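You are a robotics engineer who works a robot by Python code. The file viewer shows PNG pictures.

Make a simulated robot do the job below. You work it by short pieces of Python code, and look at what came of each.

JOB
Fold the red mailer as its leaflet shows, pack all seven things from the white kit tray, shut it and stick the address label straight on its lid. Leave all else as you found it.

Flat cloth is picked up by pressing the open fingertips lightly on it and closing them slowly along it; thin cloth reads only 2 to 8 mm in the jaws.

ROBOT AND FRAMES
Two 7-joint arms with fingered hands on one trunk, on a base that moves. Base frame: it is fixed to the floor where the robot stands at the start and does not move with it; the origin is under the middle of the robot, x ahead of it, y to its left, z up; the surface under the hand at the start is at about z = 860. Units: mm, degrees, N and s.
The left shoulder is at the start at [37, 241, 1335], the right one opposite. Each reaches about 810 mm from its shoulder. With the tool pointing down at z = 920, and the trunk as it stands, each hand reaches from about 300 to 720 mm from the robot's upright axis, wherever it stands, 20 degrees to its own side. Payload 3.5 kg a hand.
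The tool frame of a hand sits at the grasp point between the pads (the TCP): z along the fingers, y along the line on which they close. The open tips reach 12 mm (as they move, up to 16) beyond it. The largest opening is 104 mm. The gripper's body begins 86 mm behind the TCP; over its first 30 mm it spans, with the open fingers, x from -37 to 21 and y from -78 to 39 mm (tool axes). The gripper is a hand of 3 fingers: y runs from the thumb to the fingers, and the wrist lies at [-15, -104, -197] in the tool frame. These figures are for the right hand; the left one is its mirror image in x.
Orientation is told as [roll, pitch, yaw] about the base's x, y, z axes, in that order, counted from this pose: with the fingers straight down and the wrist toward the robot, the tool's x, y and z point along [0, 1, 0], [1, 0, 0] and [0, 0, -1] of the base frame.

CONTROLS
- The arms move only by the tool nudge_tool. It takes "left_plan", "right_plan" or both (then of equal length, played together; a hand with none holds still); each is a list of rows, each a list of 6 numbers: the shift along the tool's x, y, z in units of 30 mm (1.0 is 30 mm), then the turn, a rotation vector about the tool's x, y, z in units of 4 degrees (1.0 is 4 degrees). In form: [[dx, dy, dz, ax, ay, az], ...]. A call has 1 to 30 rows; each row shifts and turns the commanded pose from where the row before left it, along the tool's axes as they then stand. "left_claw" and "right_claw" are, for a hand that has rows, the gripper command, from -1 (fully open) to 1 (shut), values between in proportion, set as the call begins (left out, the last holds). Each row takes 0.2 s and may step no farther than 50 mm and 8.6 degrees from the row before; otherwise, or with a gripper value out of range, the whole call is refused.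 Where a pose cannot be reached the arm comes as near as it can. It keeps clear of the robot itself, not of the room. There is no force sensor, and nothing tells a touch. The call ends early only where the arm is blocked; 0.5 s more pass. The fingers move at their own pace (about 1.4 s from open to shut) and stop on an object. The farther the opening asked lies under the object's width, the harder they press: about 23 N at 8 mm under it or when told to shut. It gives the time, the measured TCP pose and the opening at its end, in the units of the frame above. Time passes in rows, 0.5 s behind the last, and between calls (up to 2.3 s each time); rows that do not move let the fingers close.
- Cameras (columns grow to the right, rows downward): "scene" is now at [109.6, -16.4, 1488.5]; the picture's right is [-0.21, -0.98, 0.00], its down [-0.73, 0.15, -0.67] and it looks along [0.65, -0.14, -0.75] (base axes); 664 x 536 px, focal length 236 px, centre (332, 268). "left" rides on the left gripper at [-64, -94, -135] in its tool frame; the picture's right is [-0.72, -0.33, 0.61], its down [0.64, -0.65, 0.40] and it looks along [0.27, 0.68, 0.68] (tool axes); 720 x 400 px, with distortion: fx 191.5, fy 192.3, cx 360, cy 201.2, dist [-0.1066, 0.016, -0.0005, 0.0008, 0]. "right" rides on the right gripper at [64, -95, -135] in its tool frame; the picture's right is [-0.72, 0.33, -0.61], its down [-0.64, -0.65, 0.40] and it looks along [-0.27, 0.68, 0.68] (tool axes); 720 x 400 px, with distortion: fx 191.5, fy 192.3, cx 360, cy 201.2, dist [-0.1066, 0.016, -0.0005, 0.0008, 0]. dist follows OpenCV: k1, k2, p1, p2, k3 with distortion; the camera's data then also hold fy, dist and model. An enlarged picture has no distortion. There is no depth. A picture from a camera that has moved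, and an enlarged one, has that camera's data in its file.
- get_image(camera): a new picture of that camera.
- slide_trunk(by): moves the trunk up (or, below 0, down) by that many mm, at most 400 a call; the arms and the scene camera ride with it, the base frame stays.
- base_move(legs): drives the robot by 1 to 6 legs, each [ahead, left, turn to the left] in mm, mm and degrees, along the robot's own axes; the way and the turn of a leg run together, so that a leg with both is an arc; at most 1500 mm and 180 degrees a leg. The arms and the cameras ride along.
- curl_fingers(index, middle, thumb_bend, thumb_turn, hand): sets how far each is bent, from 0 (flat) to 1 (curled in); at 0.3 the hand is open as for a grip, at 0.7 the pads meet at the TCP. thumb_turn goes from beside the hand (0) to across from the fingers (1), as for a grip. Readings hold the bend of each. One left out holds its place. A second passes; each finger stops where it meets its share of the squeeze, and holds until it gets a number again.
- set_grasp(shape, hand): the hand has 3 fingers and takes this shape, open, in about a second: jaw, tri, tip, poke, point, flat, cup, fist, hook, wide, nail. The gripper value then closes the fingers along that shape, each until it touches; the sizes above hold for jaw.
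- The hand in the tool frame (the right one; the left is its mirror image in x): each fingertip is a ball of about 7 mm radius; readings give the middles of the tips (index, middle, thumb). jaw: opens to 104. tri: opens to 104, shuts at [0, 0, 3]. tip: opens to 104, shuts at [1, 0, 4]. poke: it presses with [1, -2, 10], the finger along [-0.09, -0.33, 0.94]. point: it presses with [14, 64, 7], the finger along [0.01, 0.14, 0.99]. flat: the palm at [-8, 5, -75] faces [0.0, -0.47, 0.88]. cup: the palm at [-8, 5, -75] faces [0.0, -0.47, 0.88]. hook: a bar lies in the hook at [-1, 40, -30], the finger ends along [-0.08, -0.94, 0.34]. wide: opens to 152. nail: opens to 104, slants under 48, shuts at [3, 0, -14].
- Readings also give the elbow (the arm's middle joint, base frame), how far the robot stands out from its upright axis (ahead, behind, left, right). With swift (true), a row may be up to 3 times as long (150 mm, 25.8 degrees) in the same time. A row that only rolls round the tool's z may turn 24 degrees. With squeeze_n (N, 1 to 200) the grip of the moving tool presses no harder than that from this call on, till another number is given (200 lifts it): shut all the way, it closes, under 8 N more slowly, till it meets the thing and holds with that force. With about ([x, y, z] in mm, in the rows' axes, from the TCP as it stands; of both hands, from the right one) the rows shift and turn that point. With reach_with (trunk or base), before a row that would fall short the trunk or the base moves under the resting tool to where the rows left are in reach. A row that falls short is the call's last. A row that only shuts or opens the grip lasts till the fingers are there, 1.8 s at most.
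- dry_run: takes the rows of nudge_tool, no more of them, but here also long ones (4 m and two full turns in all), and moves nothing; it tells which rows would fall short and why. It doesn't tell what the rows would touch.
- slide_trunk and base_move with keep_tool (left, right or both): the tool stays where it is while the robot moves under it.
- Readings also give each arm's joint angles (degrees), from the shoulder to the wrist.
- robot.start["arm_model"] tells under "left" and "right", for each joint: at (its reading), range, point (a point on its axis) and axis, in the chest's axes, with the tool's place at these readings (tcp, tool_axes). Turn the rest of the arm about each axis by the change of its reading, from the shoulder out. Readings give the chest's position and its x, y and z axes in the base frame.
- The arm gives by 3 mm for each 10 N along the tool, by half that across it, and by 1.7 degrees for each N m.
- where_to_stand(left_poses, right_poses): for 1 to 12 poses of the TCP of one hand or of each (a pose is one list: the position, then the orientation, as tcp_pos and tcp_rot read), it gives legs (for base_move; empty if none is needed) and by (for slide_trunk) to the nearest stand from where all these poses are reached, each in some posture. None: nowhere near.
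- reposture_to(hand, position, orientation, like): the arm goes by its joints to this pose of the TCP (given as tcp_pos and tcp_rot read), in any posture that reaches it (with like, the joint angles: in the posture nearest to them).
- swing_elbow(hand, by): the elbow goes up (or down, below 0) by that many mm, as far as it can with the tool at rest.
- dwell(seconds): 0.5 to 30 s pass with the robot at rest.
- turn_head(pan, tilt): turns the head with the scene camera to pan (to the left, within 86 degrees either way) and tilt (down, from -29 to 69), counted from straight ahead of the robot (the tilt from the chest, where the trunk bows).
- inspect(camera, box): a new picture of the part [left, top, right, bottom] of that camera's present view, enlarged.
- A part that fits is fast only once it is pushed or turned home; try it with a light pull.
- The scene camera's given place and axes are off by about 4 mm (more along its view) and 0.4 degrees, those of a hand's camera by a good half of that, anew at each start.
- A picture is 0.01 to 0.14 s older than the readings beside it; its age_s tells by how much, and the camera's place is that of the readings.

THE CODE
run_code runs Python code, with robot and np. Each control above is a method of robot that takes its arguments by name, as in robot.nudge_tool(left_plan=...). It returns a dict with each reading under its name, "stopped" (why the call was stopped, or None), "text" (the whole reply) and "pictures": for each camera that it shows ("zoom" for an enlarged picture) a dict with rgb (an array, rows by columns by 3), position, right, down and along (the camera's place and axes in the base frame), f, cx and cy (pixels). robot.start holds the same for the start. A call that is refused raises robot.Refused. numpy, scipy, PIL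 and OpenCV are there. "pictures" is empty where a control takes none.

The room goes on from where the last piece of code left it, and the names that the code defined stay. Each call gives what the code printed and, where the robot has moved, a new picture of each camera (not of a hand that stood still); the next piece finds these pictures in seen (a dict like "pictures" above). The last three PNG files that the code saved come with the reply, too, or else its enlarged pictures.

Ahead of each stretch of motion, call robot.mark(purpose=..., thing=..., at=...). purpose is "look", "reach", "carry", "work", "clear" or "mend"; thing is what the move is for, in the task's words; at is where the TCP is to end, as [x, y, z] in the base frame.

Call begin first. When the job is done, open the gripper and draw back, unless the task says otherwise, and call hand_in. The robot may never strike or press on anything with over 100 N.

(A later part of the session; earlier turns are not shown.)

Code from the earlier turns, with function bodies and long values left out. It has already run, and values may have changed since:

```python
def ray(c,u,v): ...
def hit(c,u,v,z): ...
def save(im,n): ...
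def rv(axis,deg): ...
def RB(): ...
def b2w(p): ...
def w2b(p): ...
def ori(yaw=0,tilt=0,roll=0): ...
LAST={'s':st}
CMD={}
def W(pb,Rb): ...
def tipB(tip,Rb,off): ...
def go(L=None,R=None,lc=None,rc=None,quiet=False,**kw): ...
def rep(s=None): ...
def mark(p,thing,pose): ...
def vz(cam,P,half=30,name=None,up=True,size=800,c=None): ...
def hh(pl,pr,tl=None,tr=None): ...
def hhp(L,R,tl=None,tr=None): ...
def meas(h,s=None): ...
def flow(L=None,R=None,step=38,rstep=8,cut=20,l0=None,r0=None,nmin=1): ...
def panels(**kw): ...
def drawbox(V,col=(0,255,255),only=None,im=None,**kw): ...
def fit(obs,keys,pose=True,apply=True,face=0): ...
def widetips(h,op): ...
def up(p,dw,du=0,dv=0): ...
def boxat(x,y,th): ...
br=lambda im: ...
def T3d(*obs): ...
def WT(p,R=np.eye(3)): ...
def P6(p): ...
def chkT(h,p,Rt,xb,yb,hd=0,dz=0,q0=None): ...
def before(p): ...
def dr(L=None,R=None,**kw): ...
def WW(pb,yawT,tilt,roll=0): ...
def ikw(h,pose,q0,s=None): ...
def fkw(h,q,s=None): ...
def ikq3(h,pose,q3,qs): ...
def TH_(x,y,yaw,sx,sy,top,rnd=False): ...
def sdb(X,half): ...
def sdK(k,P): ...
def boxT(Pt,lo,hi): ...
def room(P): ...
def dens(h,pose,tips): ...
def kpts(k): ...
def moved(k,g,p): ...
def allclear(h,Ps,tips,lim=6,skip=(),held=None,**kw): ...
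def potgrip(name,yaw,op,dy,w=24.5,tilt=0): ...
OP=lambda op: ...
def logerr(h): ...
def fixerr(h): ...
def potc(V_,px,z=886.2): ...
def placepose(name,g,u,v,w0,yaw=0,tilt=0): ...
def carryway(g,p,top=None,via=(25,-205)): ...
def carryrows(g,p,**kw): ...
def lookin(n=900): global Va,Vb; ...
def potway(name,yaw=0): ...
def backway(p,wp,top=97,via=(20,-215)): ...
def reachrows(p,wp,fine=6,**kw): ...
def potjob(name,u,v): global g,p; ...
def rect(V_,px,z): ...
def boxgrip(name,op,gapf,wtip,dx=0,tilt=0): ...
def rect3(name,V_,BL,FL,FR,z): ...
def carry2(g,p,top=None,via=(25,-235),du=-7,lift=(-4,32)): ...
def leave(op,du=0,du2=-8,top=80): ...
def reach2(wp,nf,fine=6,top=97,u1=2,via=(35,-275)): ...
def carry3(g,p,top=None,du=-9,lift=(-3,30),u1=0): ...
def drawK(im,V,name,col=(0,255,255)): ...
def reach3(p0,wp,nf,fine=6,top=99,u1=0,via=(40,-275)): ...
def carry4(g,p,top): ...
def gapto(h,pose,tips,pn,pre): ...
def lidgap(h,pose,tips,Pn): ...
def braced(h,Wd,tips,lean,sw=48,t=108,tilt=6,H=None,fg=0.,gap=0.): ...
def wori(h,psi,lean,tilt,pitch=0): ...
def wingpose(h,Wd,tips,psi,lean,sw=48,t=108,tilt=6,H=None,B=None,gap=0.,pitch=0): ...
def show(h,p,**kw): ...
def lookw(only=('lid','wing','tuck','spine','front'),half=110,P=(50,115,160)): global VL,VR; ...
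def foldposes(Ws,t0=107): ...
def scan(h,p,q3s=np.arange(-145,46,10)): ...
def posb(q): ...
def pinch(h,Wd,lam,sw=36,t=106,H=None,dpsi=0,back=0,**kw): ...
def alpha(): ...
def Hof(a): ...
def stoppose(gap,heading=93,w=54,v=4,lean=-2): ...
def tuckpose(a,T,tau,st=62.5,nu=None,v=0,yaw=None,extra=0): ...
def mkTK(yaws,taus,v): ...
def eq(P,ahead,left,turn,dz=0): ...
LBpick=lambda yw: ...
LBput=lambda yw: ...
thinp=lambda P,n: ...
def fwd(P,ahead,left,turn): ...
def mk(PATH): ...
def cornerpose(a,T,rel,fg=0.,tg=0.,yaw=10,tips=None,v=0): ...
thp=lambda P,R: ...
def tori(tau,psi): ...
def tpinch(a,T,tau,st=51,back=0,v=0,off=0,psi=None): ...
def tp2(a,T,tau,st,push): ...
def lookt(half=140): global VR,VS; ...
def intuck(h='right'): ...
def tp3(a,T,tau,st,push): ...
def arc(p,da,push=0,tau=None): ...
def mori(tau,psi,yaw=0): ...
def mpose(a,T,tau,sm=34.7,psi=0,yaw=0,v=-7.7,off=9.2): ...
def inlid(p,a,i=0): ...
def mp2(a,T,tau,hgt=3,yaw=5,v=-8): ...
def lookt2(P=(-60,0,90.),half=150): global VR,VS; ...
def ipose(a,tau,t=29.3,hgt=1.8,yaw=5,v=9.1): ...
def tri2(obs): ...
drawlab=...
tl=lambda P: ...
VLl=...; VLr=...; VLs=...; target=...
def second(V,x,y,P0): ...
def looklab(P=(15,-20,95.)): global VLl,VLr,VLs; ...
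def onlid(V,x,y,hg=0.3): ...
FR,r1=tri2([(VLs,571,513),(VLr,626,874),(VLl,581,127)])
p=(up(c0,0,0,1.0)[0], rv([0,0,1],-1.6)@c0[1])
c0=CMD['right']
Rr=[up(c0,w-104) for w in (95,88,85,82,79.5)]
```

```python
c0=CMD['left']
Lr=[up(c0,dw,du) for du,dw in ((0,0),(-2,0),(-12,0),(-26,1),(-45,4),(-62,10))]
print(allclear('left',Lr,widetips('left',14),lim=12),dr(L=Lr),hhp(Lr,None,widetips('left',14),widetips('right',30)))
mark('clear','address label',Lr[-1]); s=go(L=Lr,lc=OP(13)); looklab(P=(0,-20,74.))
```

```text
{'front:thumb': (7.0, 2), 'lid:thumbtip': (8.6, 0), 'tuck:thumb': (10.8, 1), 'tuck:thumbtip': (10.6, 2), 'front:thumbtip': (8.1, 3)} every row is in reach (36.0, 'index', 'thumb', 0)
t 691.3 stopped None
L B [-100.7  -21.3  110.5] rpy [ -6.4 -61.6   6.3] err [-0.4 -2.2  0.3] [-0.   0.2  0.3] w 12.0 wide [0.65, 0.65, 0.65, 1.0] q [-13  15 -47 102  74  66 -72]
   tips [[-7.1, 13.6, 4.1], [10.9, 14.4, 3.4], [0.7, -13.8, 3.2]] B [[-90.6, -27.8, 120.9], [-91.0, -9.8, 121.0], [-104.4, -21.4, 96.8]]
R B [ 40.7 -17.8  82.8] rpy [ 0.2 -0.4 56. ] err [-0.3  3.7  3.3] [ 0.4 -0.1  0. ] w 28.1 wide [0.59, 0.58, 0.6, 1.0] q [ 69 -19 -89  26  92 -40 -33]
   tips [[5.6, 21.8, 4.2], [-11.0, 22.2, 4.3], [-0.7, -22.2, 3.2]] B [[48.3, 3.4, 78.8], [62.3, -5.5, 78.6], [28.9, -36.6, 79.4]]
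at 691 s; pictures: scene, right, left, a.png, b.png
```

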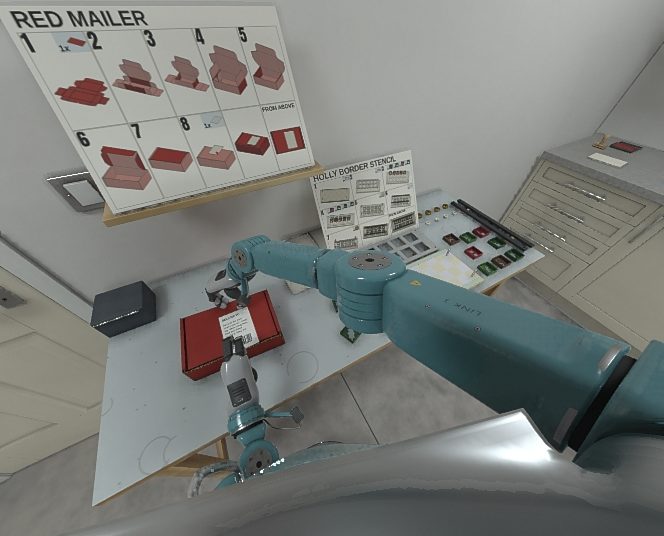

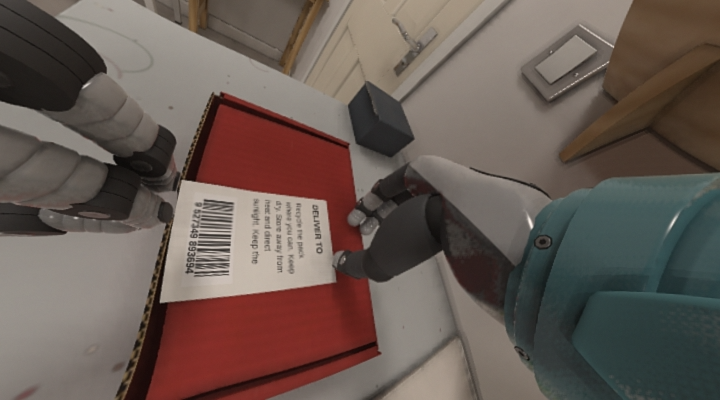

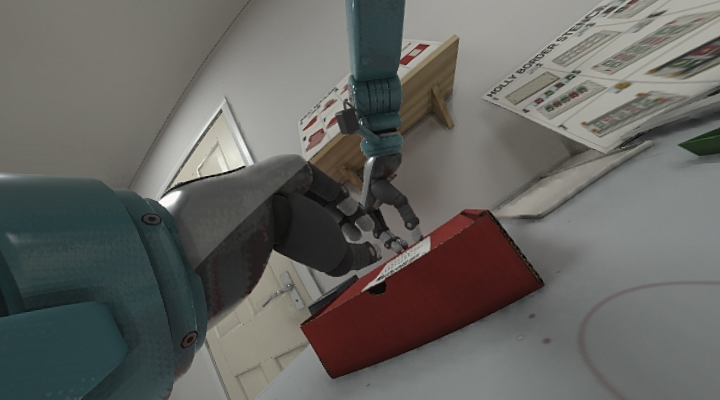

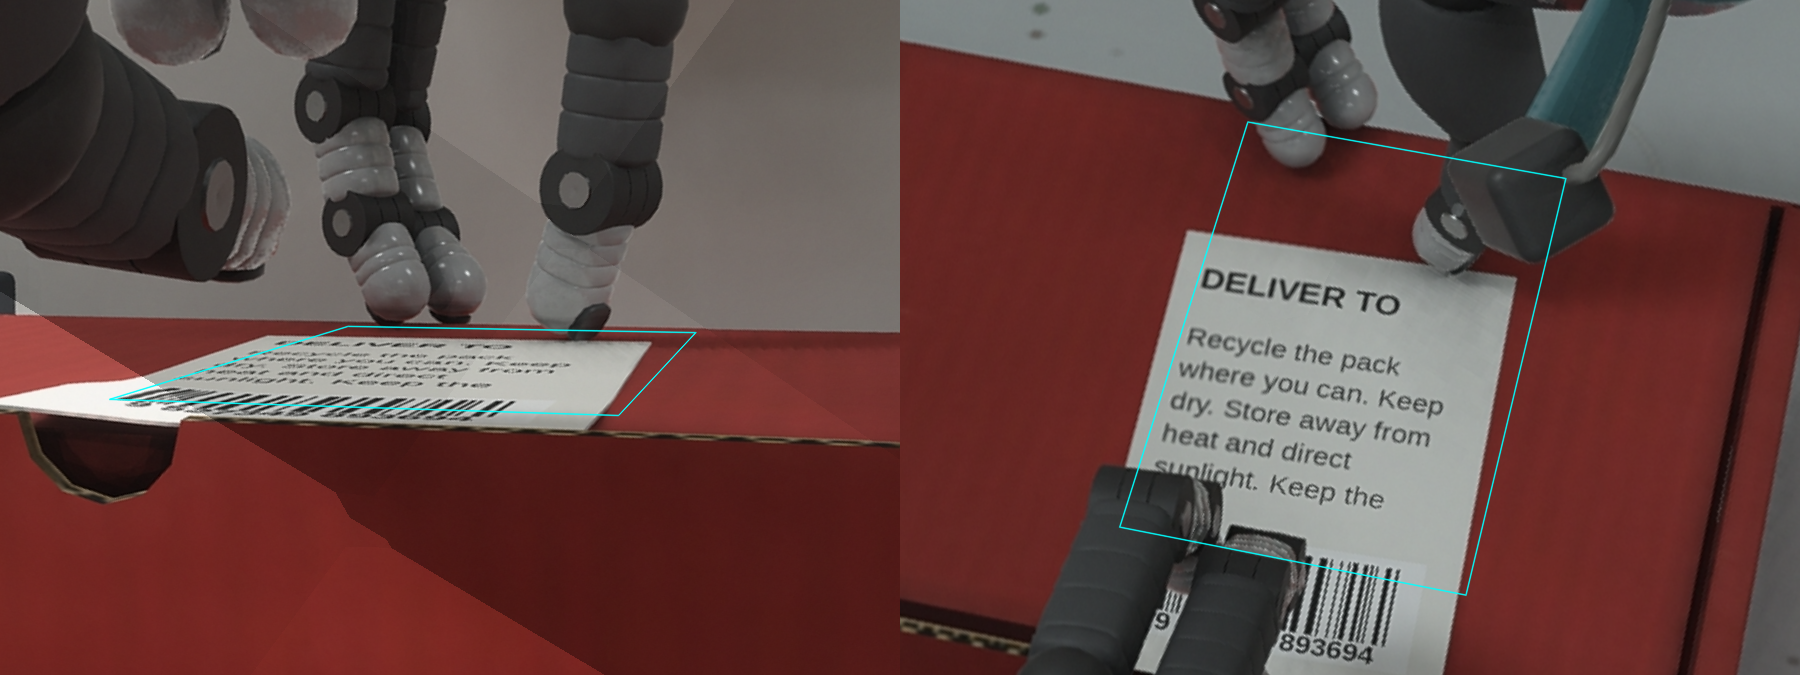

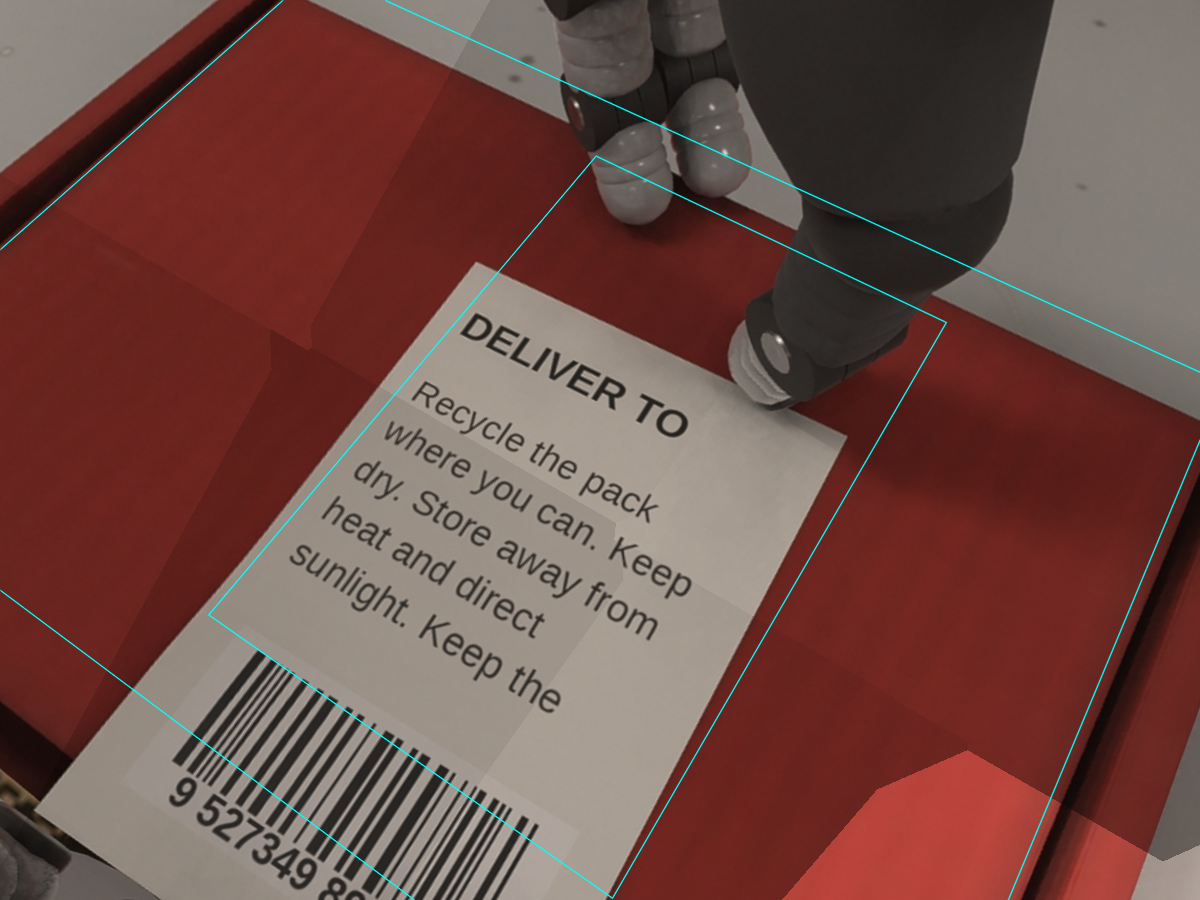

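```python
VS=vz('scene',b2w(np.array([-15,0,60.])),160,size=1400); save(drawbox(VS,only=('lid','outer','front')),'a.png')
VB=vz('right',b2w(np.array([-60,-20,70.])),110,size=1400); save(VB['rgb'],'b.png')
VC=vz('left',b2w(np.array([-85,-15,70.])),60,size=1400); save(VC['rgb'],'c.png')
```

```text
at 691 s; pictures: a.png, b.png, c.png
```

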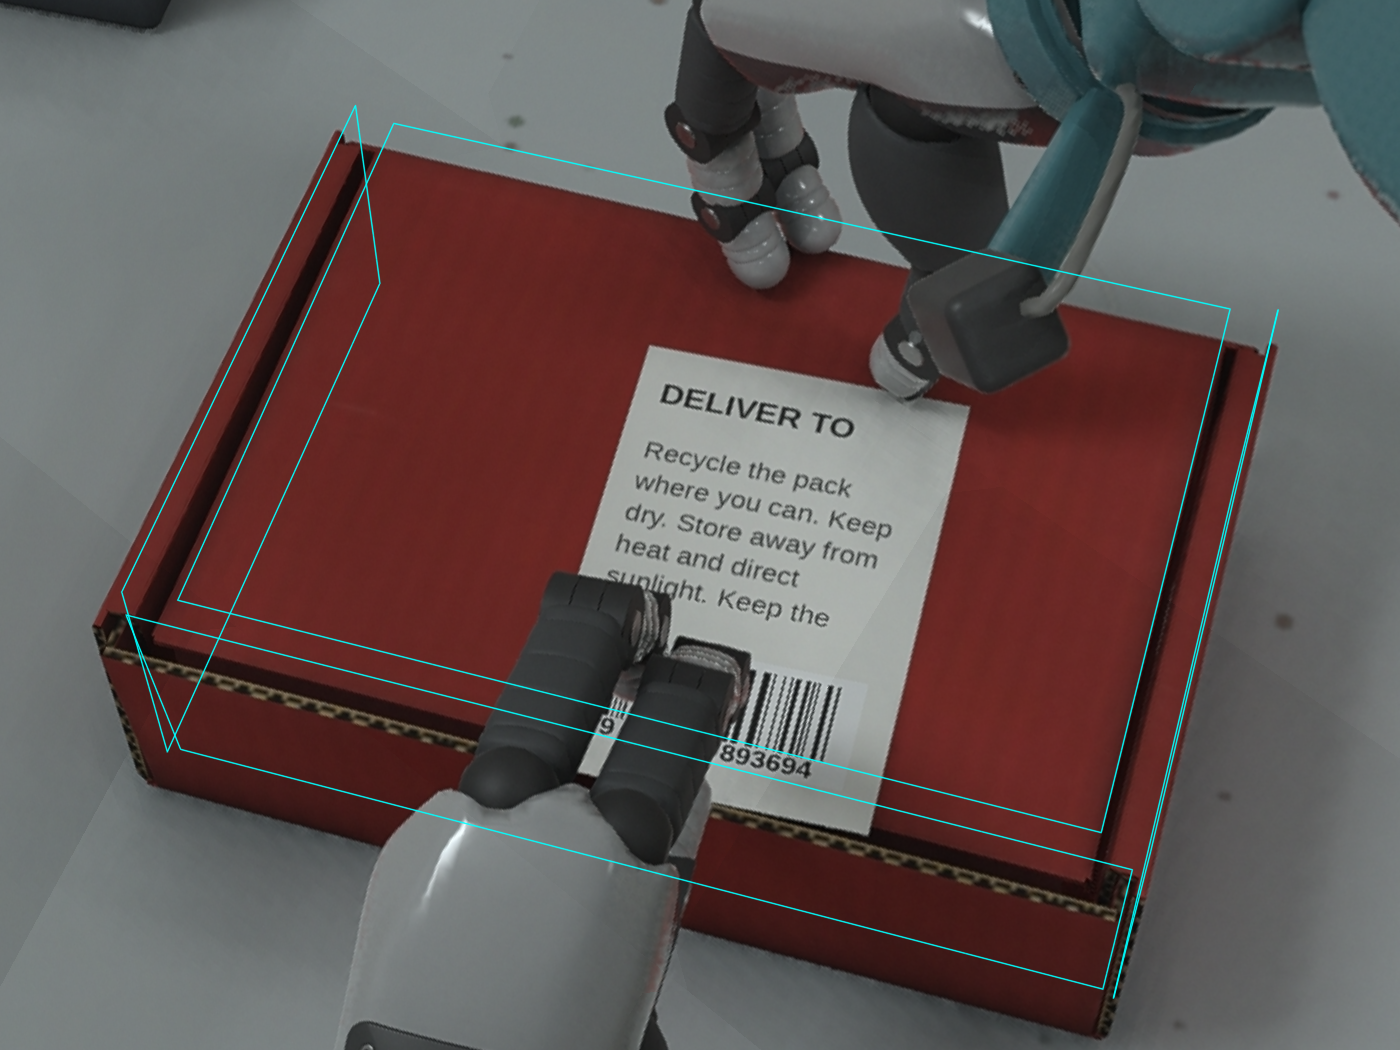

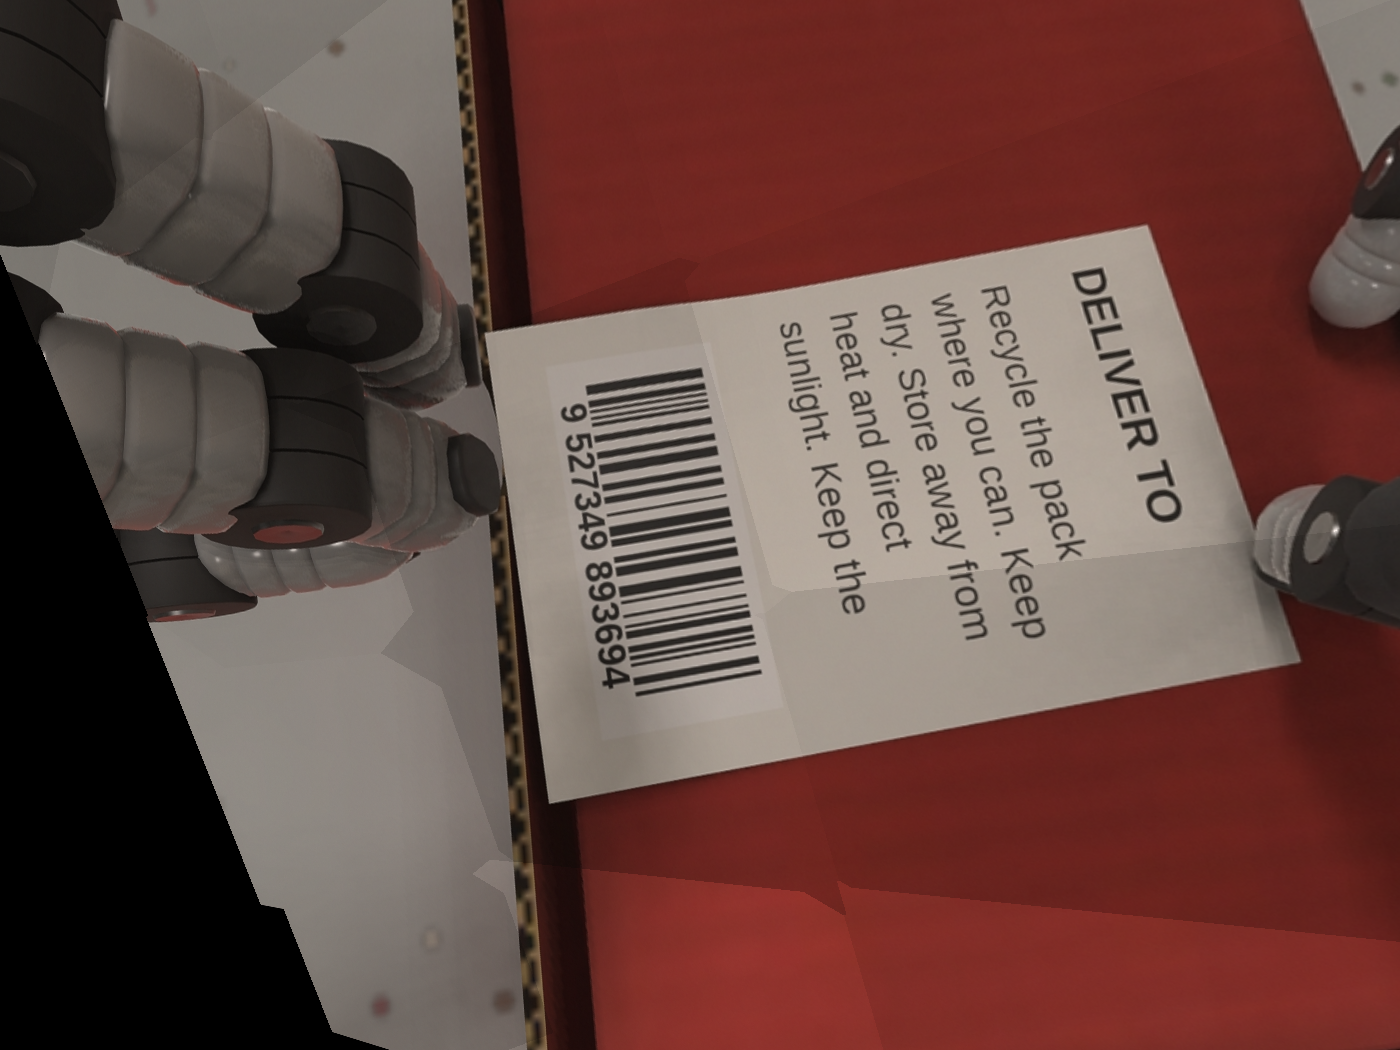

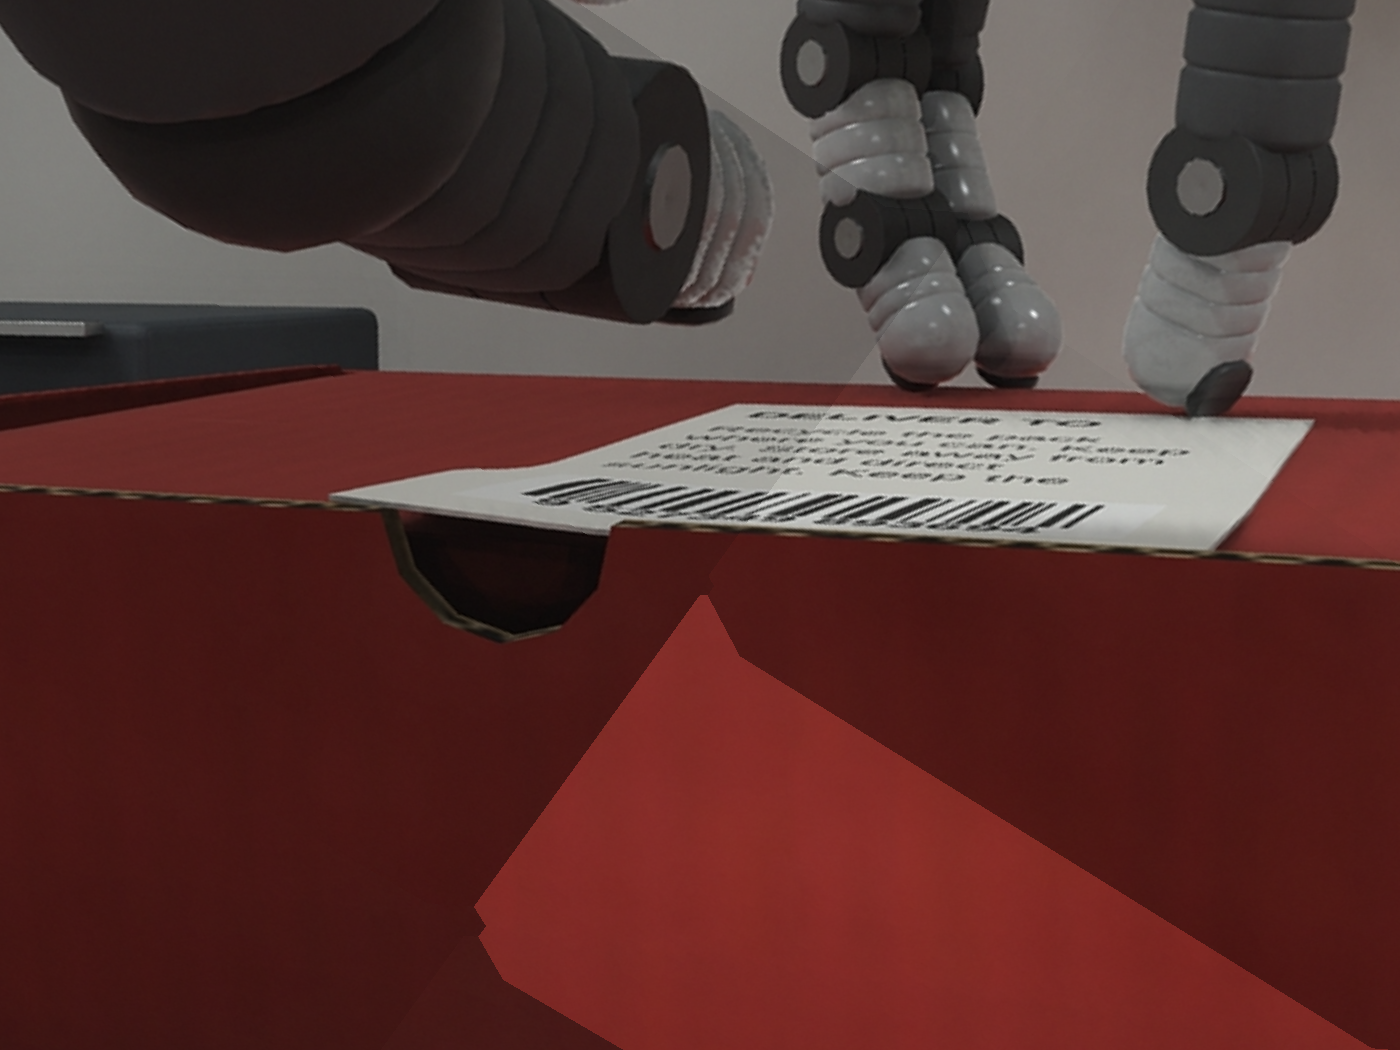

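```python
def rebase(fn):
    fn()
obs=[(VS,'outerL',(69.5,75.3),(337,132)),(VS,'outerR',(69.5,75.3),(1273,346)),(VS,'outerL',(69.5,-75.3),(97,627)),(VS,'outerR',(69.5,-75.3),(1141,903)),(VS,'lid',(144,104.6),(153,636)),(VS,'lid',(144,-104.6),(1087,882)),(VS,'front',(68.7,112.7),(103,652)),(VS,'front',(68.7,-112.7),(1115,914))]
fit(obs,['H','F']); print(alpha())
print('scene',[onlid(VS,*p).round(1) for p in ((650,346),(970,407),(869,835))])
print('right',[onlid(VB,*p).round(1) for p in ((1147,225),(1301,661),(549,803),(486,333))])
for n_,o_ in dict(BL=[(VS,650,346),(VB,1147,225),(VC,737,404)],BR=[(VS,970,407),(VB,1301,661),(VC,1316,421)],FL=[(VB,486,333),(VC,330,496)],kinkL=[(VB,690,303),(VC,455,470)]).items():
    P,r=tri2(o_); print(n_,w2b(P).round(1),r)
print('notch',[w2b(hit(VC,x,y,860+70.2)).round(1) for x,y in ((385,511),(612,524))] if False else '')
o,d,ax,n=panels()['front'][0]
def onfront(V,x,y):
    oo,dd=ray(V,x,y); ob=w2b(oo); db=RB().T@dd; p0=o-1.5*n; return ob+db*((p0-ob)@n)/(db@n)
print([onfront(VC,*p).round(1) for p in ((383,513),(612,528),(510,644),(420,610),(570,630))])
rep()
```

```text
shift [-11.2   0.4  -0.4] {'H': 90.8, 'F': 85.0} res [1.2 1.  0.6 1.6 0.6 0.8 0.3 0.5]
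-1.6421798674322048
scene [array([34.2, 23.1, 71.2]), array([ 38.2, -52.7,  71.3]), array([-74.9, -58.8,  68.1])]
right [array([33.7, 22.3, 71.2]), array([ 38. , -53.4,  71.3]), array([-76. , -59.6,  68. ]), array([-80.2,  17.8,  67.9])]
BL [33.6 22.8 71.6] [0.3, 0.6, 0.4]
BR [ 37.9 -53.   71.6] [0.3, 0.4, 0.1]
FL [-79.9  16.5  71.5] [0.6, 0.6]
kinkL [-46.3  20.5  69.7] [2.3, 2.3]
notch 
[array([-81.3,  10.9,  70.6]), array([-81.2, -11.1,  70.4]), array([-80.3,  -0.9,  59.7]), array([-80.5,   7.8,  62.2]), array([-80.5,  -6.7,  61.4])]
t 691.3 stopped None
L B [-89.4 -22.3 110.5] rpy [ -6.4 -61.6   6.7] err [-0.3 -2.2  0.3] [-0.   0.2  0.3] w 12.0 wide [0.65, 0.65, 0.65, 1.0] q [-13  15 -47 102  74  66 -72]
   tips [[-7.1, 13.6, 4.1], [10.9, 14.4, 3.4], [0.7, -13.8, 3.2]] B [[-79.2, -28.7, 120.9], [-79.8, -10.7, 121.0], [-93.1, -22.4, 96.8]]
R B [ 52.1 -17.9  82.8] rpy [ 0.2 -0.4 56.4] err [-0.3  3.7  3.3] [ 0.4 -0.1  0. ] w 28.1 wide [0.59, 0.58, 0.6, 1.0] q [ 69 -19 -89  26  92 -40 -33]
   tips [[5.6, 21.8, 4.2], [-11.0, 22.2, 4.3], [-0.7, -22.2, 3.2]] B [[59.5, 3.4, 78.8], [73.5, -5.4, 78.6], [40.4, -36.7, 79.4]]
at 691 s; pictures: none, as the robot has not moved
```

```python
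def lidw(u): 
    (o,d,ax,n),_=panels()['lid']; return o[2]+(u-o[0])*d[2]/d[0]+1.5
TLw=widetips('left',118); TRw=widetips('right',120); print(TLw,TRw,lidw(-21),lidw(38))
offL=TLw[:2].mean(0); offR=TRw[:2].mean(0)
Ld=tipB([-19,-18,lidw(-19)+0.6+7.3+4],ori(3,27),offL)
Lw=[W(np.array([-100,-21,106.]),ori(3,52)),W(np.array([-98,-21,84.]),ori(3,36)),up(Ld,10,-3),Ld]
Rhov=tipB([38,-20,lidw(38)+8+26],ori(52,-4),offR)
c0=CMD['right']
Lr=flow(L=Lw,step=16,rstep=5,cut=10)[0]; n=len(Lr)
Rr=[up(c0,12),up(c0,27)]+flow(R=[Rhov],r0=up(c0,27),nmin=n-2)[1]
print(n,len(Rr),dr(L=Lr,R=Rr),w2b(Ld[0]),w2b(Rhov[0]))
for i,(a,b) in enumerate(zip(Lr,Rr)):
    for rate in (14,24):
        tl_=widetips('left',min(118,12+rate*(i+1))); tr_=widetips('right',min(120,30+rate*(i+1)))
        print(i,rate,allclear('left',[a],tl_,lim=10),allclear('right',[b],tr_,lim=8),hh(a,b,tl_,tr_))
Le=tipB([2,-20,lidw(2)+0.6+7.3+4],ori(0,27),offL); print(allclear('left',[Le],TLw,lim=15),hh(Le,Rhov,TLw,TRw),hh(Le,up(Rhov,-29),TLw,TRw),dr(L=Lr+[Le],R=Rr+[up(Rhov,-32)]))
```

```text
[[ -6.3  66.5  -1.2]
 [ 11.   66.5  -0.7]
 [  0.  -66.5  -2. ]] [[  6.3  67.5  -1.7]
 [-11.   67.5  -1.2]
 [  0.  -67.5  -2.5]] 69.3051345296842 70.99662301904323
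8 8 every row is in reach [-77.6 -23.4  50.3] [ -5.4 -71.7 108.2]
0 14 {} {} (64.5, 'index', 'cam')
0 24 {} {} (61.9, 'index', 'cam')
1 14 {} {} (75.1, 'index', 'cam')
1 24 {} {} (70.7, 'index', 'cam')
2 14 {} {} (76.3, 'index', 'cam')
2 24 {} {} (71.7, 'index', 'cam')
3 14 {} {} (71.2, 'indextip', 'thumb')
3 24 {} {} (62.5, 'indextip', 'thumb')
4 14 {} {} (64.6, 'indextip', 'thumb')
4 24 {} {} (60.4, 'indextip', 'thumb')
5 14 {} {} (62.8, 'index', 'thumb')
5 24 {} {} (62.1, 'index', 'thumb')
6 14 {} {} (55.6, 'middletip', 'indextip')
6 24 {} {} (52.6, 'middletip', 'indextip')
7 14 {'lid:middletip': (4.4, 0)} {} (41.7, 'middletip', 'indextip')
7 24 {'lid:middletip': (4.4, 0)} {} (41.7, 'middletip', 'indextip')
{'table:thumbtip': (13.8, 0), 'lid:middletip': (4.4, 0)} (23.0, 'middletip', 'indextip') (13.8, 'middletip', 'indextip') every row is in reach
at 691 s; pictures: scene
```

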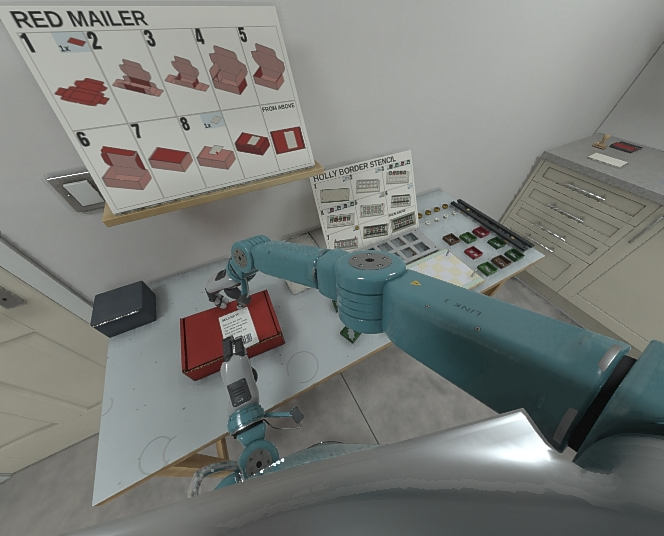

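```python
mark('mend','address label',Ld)
s=go(L=Lr[:2],R=Rr[:2],lc=OP(118),quiet=True)
s=go(L=Lr[2:],R=Rr[2:],rc=OP(120),squeeze_n=2)
def looklab2():
    global VLl,VLs,VLr
    VLl=vz('left',b2w(np.array([-10,-20,76.])),60,size=900); VLs=vz('scene',b2w(np.array([-10,-20,70.])),110,size=900); VLr=vz('right',b2w(np.array([-10,-20,70.])),125,size=1200)
    save(np.hstack([drawlab(VLl,target()),drawlab(VLs,target(),im=drawbox(VLs,only=('lid',)))]),'a.png'); save(drawlab(VLr,target(),im=drawbox(VLr,only=('lid',))),'b.png')
looklab2()
```

```text
t 694.4 stopped None
L B [-76.1 -23.7  49.8] rpy [ -0.1 -26.9   3. ] err [ 1.6 -0.3 -0.5] [-0.1  0.1 -0.1] w 113.7 wide [0.26, 0.26, 0.1, 0.97] q [  -9   12  -40  113  124   65 -111]
   tips [[-5.6, 63.5, 0.6], [10.3, 66.3, 0.1], [0.4, -67.1, -2.6]] B [[-18.9, -26.3, 78.0], [-17.5, -10.3, 79.7], [-137.0, -26.5, 21.8]]
R B [ -5.7 -70.8 108. ] rpy [-0.2  3.8 52.1] err [-0.4  0.9 -0.2] [ 0.  -0.3  0.1] w 119.5 wide [0.26, 0.26, 0.03, 0.98] q [ 73   4 -94  72  68 -46   8]
   tips [[6.3, 65.6, -2.4], [-10.5, 66.8, 0.3], [-1.1, -67.9, -2.3]] B [[29.6, -15.1, 106.0], [43.5, -24.7, 103.3], [-46.4, -124.8, 114.8]]
at 694 s; pictures: scene, right, left, a.png, b.png
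```

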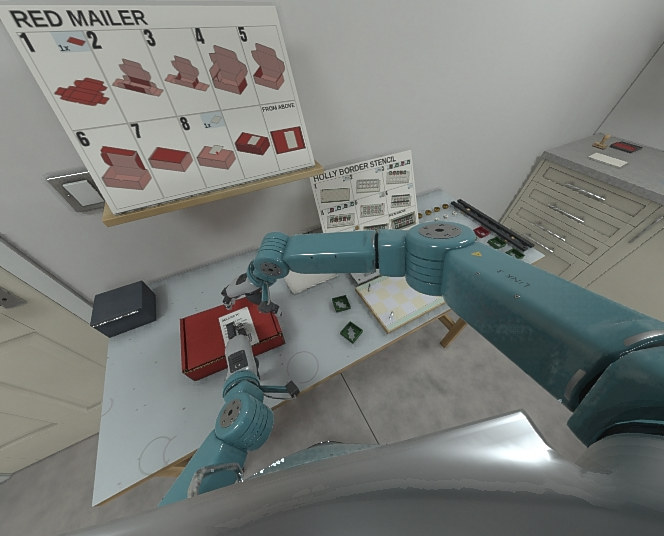

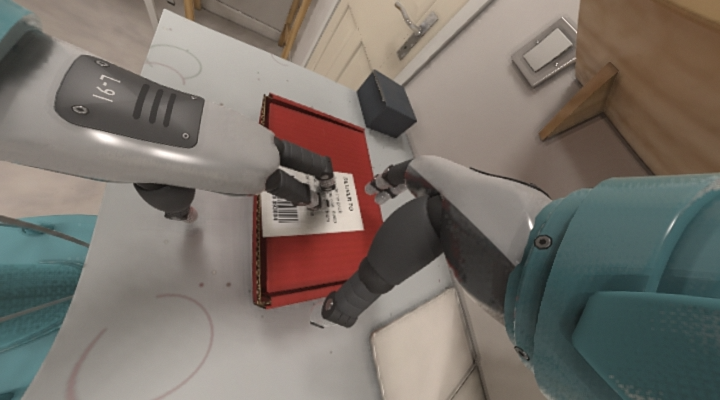

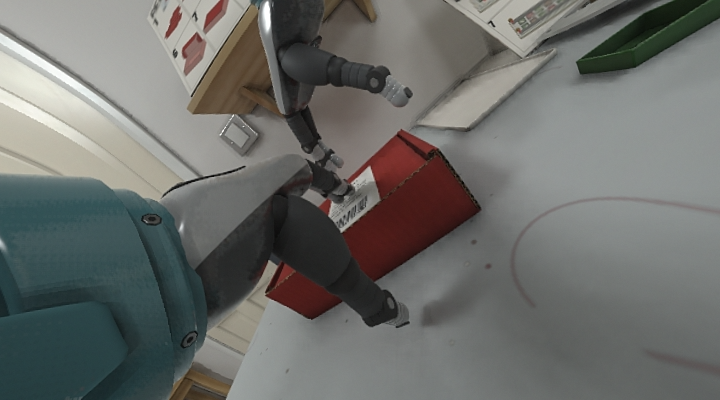

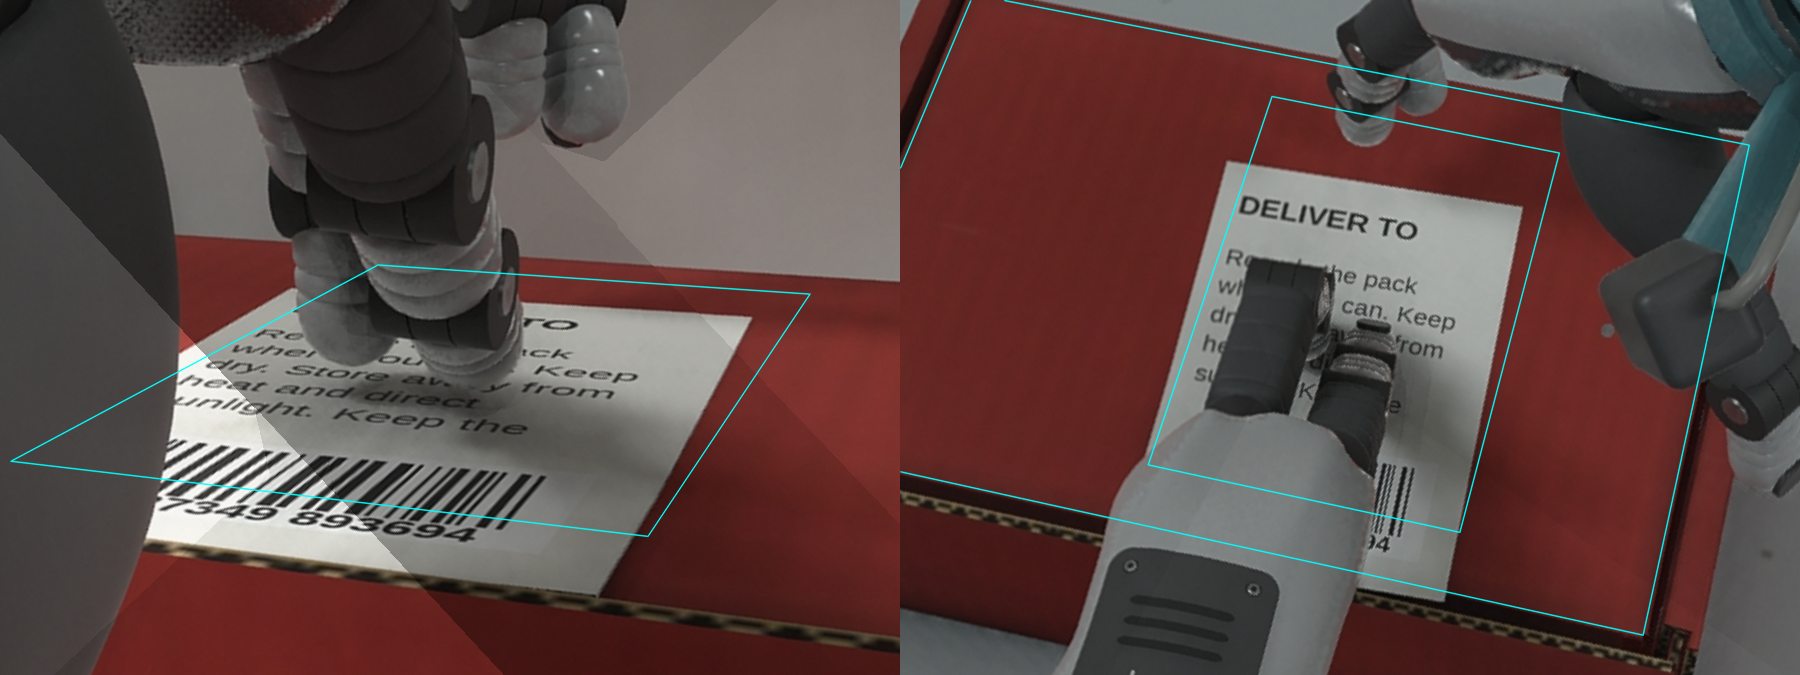

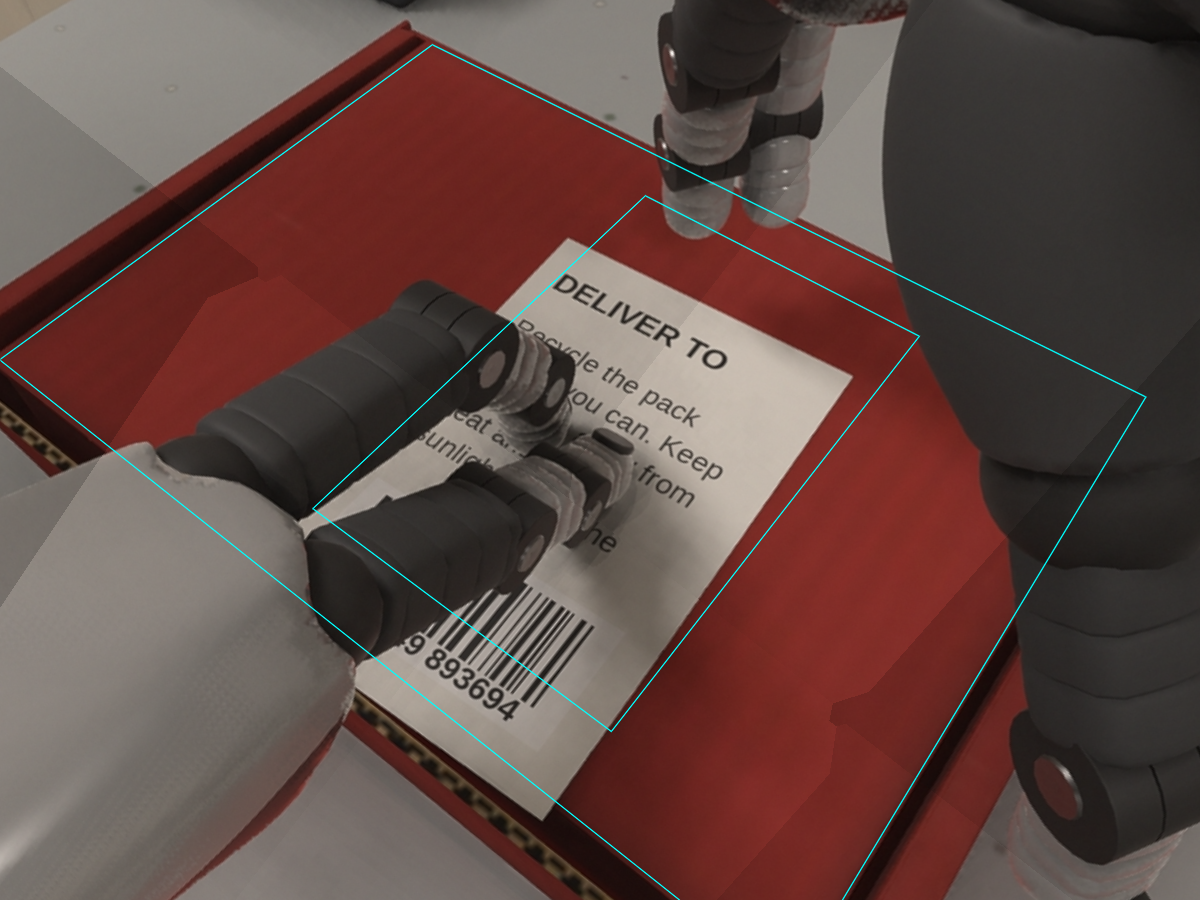

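```python
s=robot.curl_fingers(index=0.31,middle=0.31,hand='left'); LAST['s']=s; rep()
def slide(du,dv,dyaw,n,piv=None):
    c0=CMD['left']; piv=c0[0]+c0[1]@np.array([2.5,62,1.5]) if piv is None else piv; out=[]
    for t in np.arange(1,n+1)/n:
        Rz=rv([0,0,1],dyaw*t); out.append((piv+Rz@(c0[0]-piv)+RB()@np.array([du*t,dv*t,du*t*0.029]),Rz@c0[1]))
    return out
Lr=slide(9,-1,-1.5,3); mark('mend','address label',Lr[-1]); s=go(L=Lr); looklab2()
```

```text
t 695.8 stopped None
L B [-75.7 -23.8  49.5] rpy [  0.  -27.2   3.1] err [ 1.9 -0.4 -0.8] [ 0.  -0.2  0.1] w 111.5 fingers [0.29, 0.29, 0.1, 0.97] q [  -9   12  -40  113  124   64 -111]
   tips [[-5.1, 59.3, 2.5], [11.0, 61.5, 3.1], [0.4, -67.1, -2.6]] B [[-21.6, -26.0, 74.4], [-20.3, -9.8, 74.9], [-136.5, -26.7, 21.1]]
R B [ -5.7 -70.8 108. ] rpy [-0.2  3.8 52.1] err [-0.4  0.9 -0.2] [ 0.  -0.3  0.1] w 119.5 wide [0.26, 0.26, 0.03, 0.98] q [ 73   4 -94  72  69 -46   7]
   tips [[6.3, 65.6, -2.4], [-10.5, 66.8, 0.3], [-1.1, -67.9, -2.3]] B [[29.6, -15.1, 106.0], [43.5, -24.7, 103.3], [-46.4, -124.8, 114.8]]
t 696.9 stopped None
L B [-68.6 -24.8  53.6] rpy [ -0.3 -27.5   1.7] err [ 0.2 -1.8  3.1] [-0.3 -0.5  0. ] w 106.7 fingers [0.32, 0.3, 0.09, 0.97] q [  -8   13  -40  113  126   63 -112]
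   tips [[-5.8, 55.3, 4.2], [12.1, 59.8, 4.5], [0.4, -67.1, -2.6]] B [[-17.5, -29.1, 75.4], [-13.8, -11.1, 77.2], [-129.3, -26.2, 24.9]]
R B [ -6.3 -70.8 108.2] rpy [-0.2  3.8 52.1] err [-0.9  0.9 -0. ] [ 0.  -0.3  0.1] w 119.5 wide [0.26, 0.26, 0.03, 0.98] q [ 73   4 -94  72  68 -46   7]
   tips [[6.3, 65.6, -2.4], [-10.5, 66.8, 0.3], [-1.1, -67.9, -2.3]] B [[29.1, -15.1, 106.2], [43.0, -24.6, 103.5], [-46.9, -124.8, 115.0]]
at 697 s; pictures: scene, left, a.png, b.png
```

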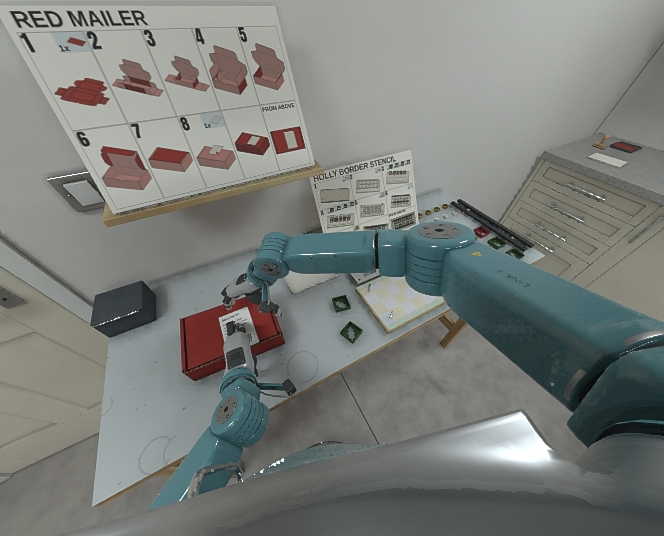

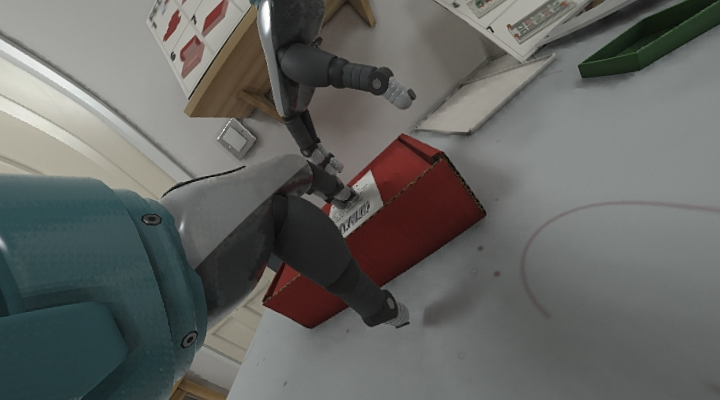

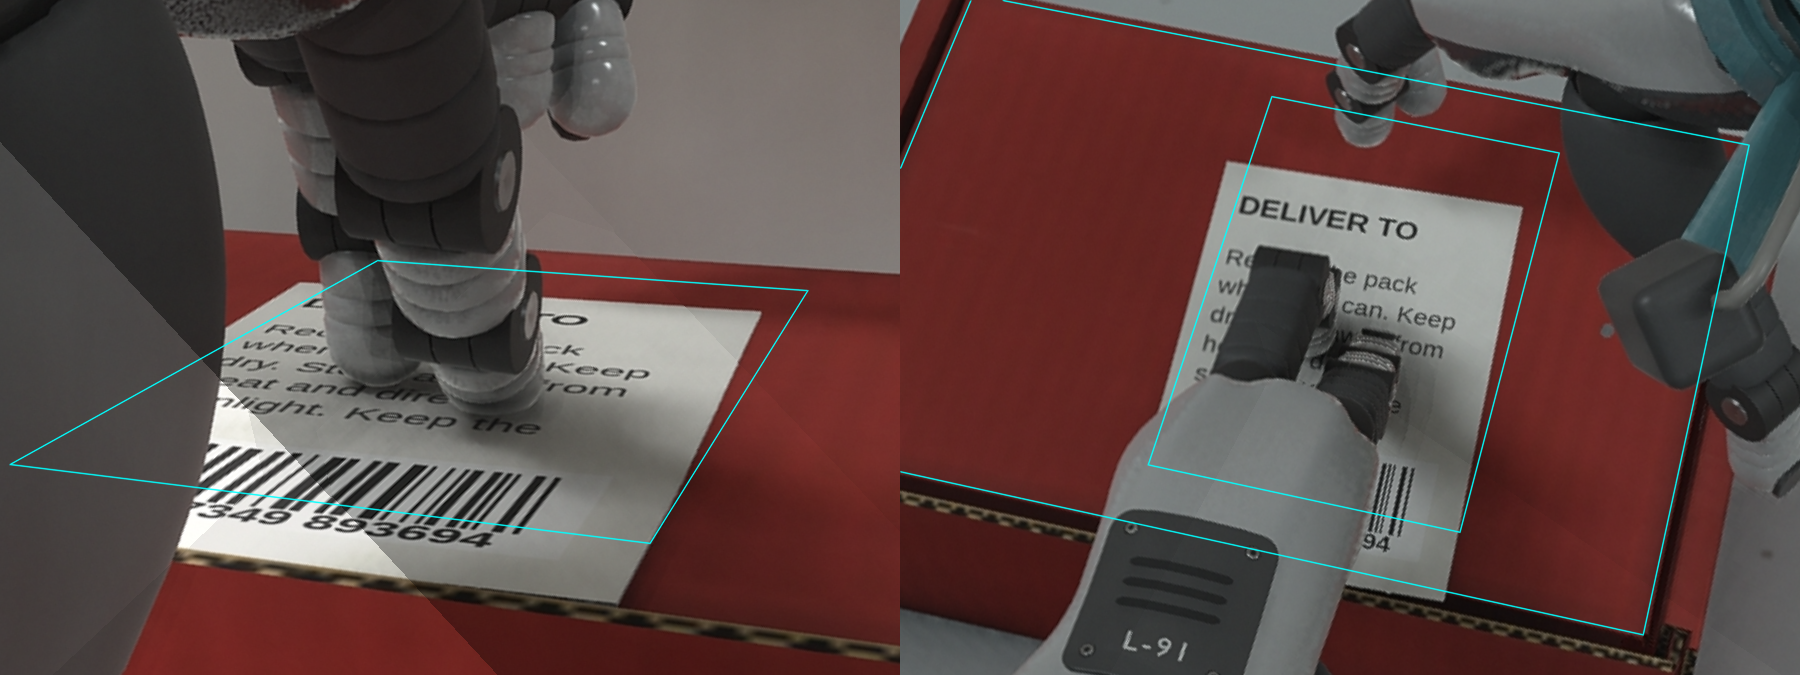

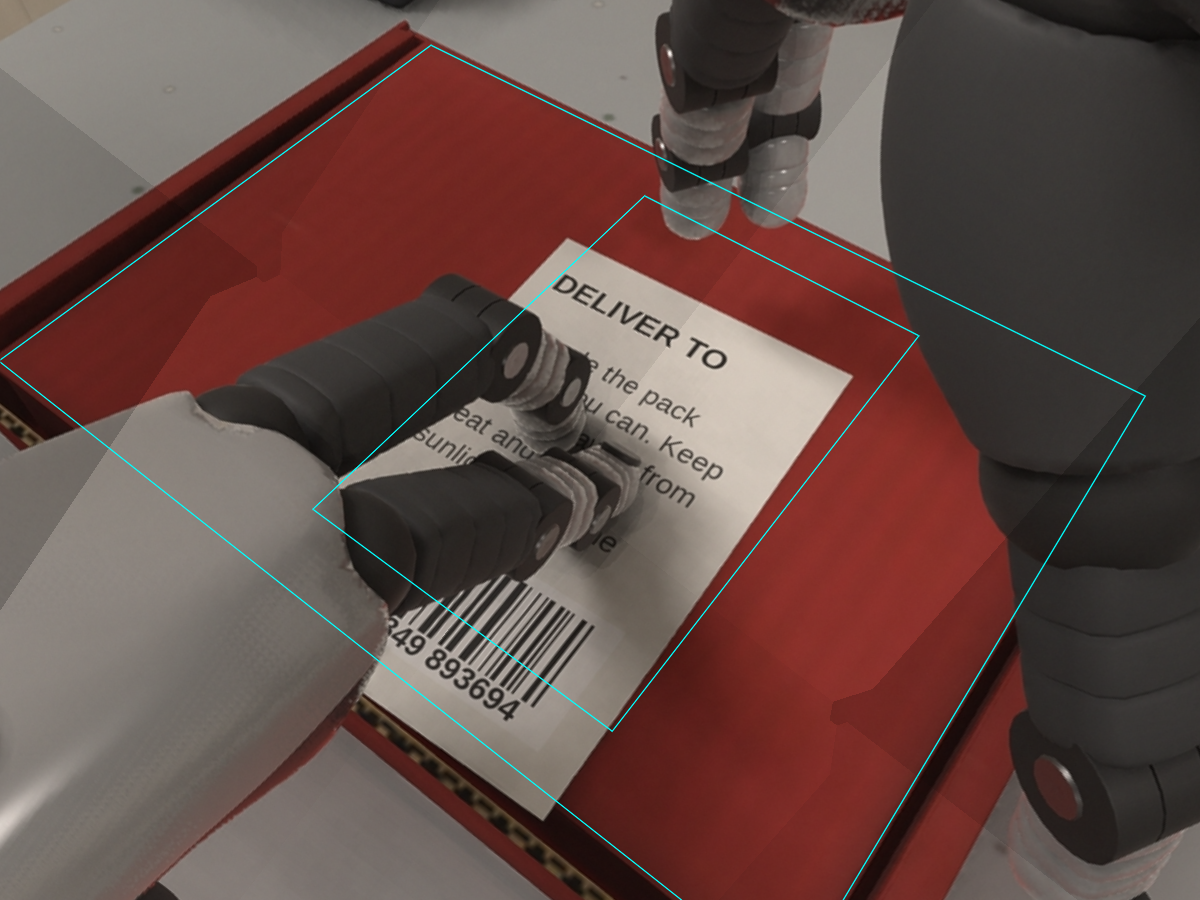

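```python
T22=widetips('left',24); print(T22)
thumbat=lambda u,w,v=0,tau=64,yaw=0,T=T22: tipB([u,v,w],ori(yaw,tau),T[2])
c0=CMD['left']
L1=[up(c0,7,-5),up(c0,20,-16)]
Ln=thumbat(-94,69)
L2=flow(L=[W(np.array([-94,-10,88.]),ori(0,48)),Ln],l0=L1[-1],step=14,rstep=6,cut=8)[0]
print(len(L2),dr(L=L1+L2),w2b(Ln[0]))
for i,a in enumerate(L2):
    print(i,[allclear('left',[a],widetips('left',max(24,110-rate*(i+1))),lim=9) for rate in (14,26)],hh(a,CMD['right'],widetips('left',max(24,110-14*(i+1))),TRw))
```

```text
[[ -6.3  19.5   4.4]
 [ 11.   19.5   4.9]
 [  0.  -19.5   3.6]]
7 every row is in reach [-88.7  -0.   88.1]
0 [{}, {}] (55.0, 'index', 'index')
1 [{}, {}] (60.6, 'index', 'index')
2 [{}, {}] (67.7, 'index', 'index')
3 [{}, {}] (74.5, 'index', 'index')
4 [{}, {}] (80.6, 'index', 'index')
5 [{'front:thumbtip': (8.2, 0)}, {'front:thumbtip': (7.7, 0)}] (85.9, 'index', 'index')
6 [{'front:thumbtip': (4.2, 0)}, {'front:thumbtip': (4.2, 0)}] (87.9, 'index', 'index')
at 697 s; pictures: scene
```

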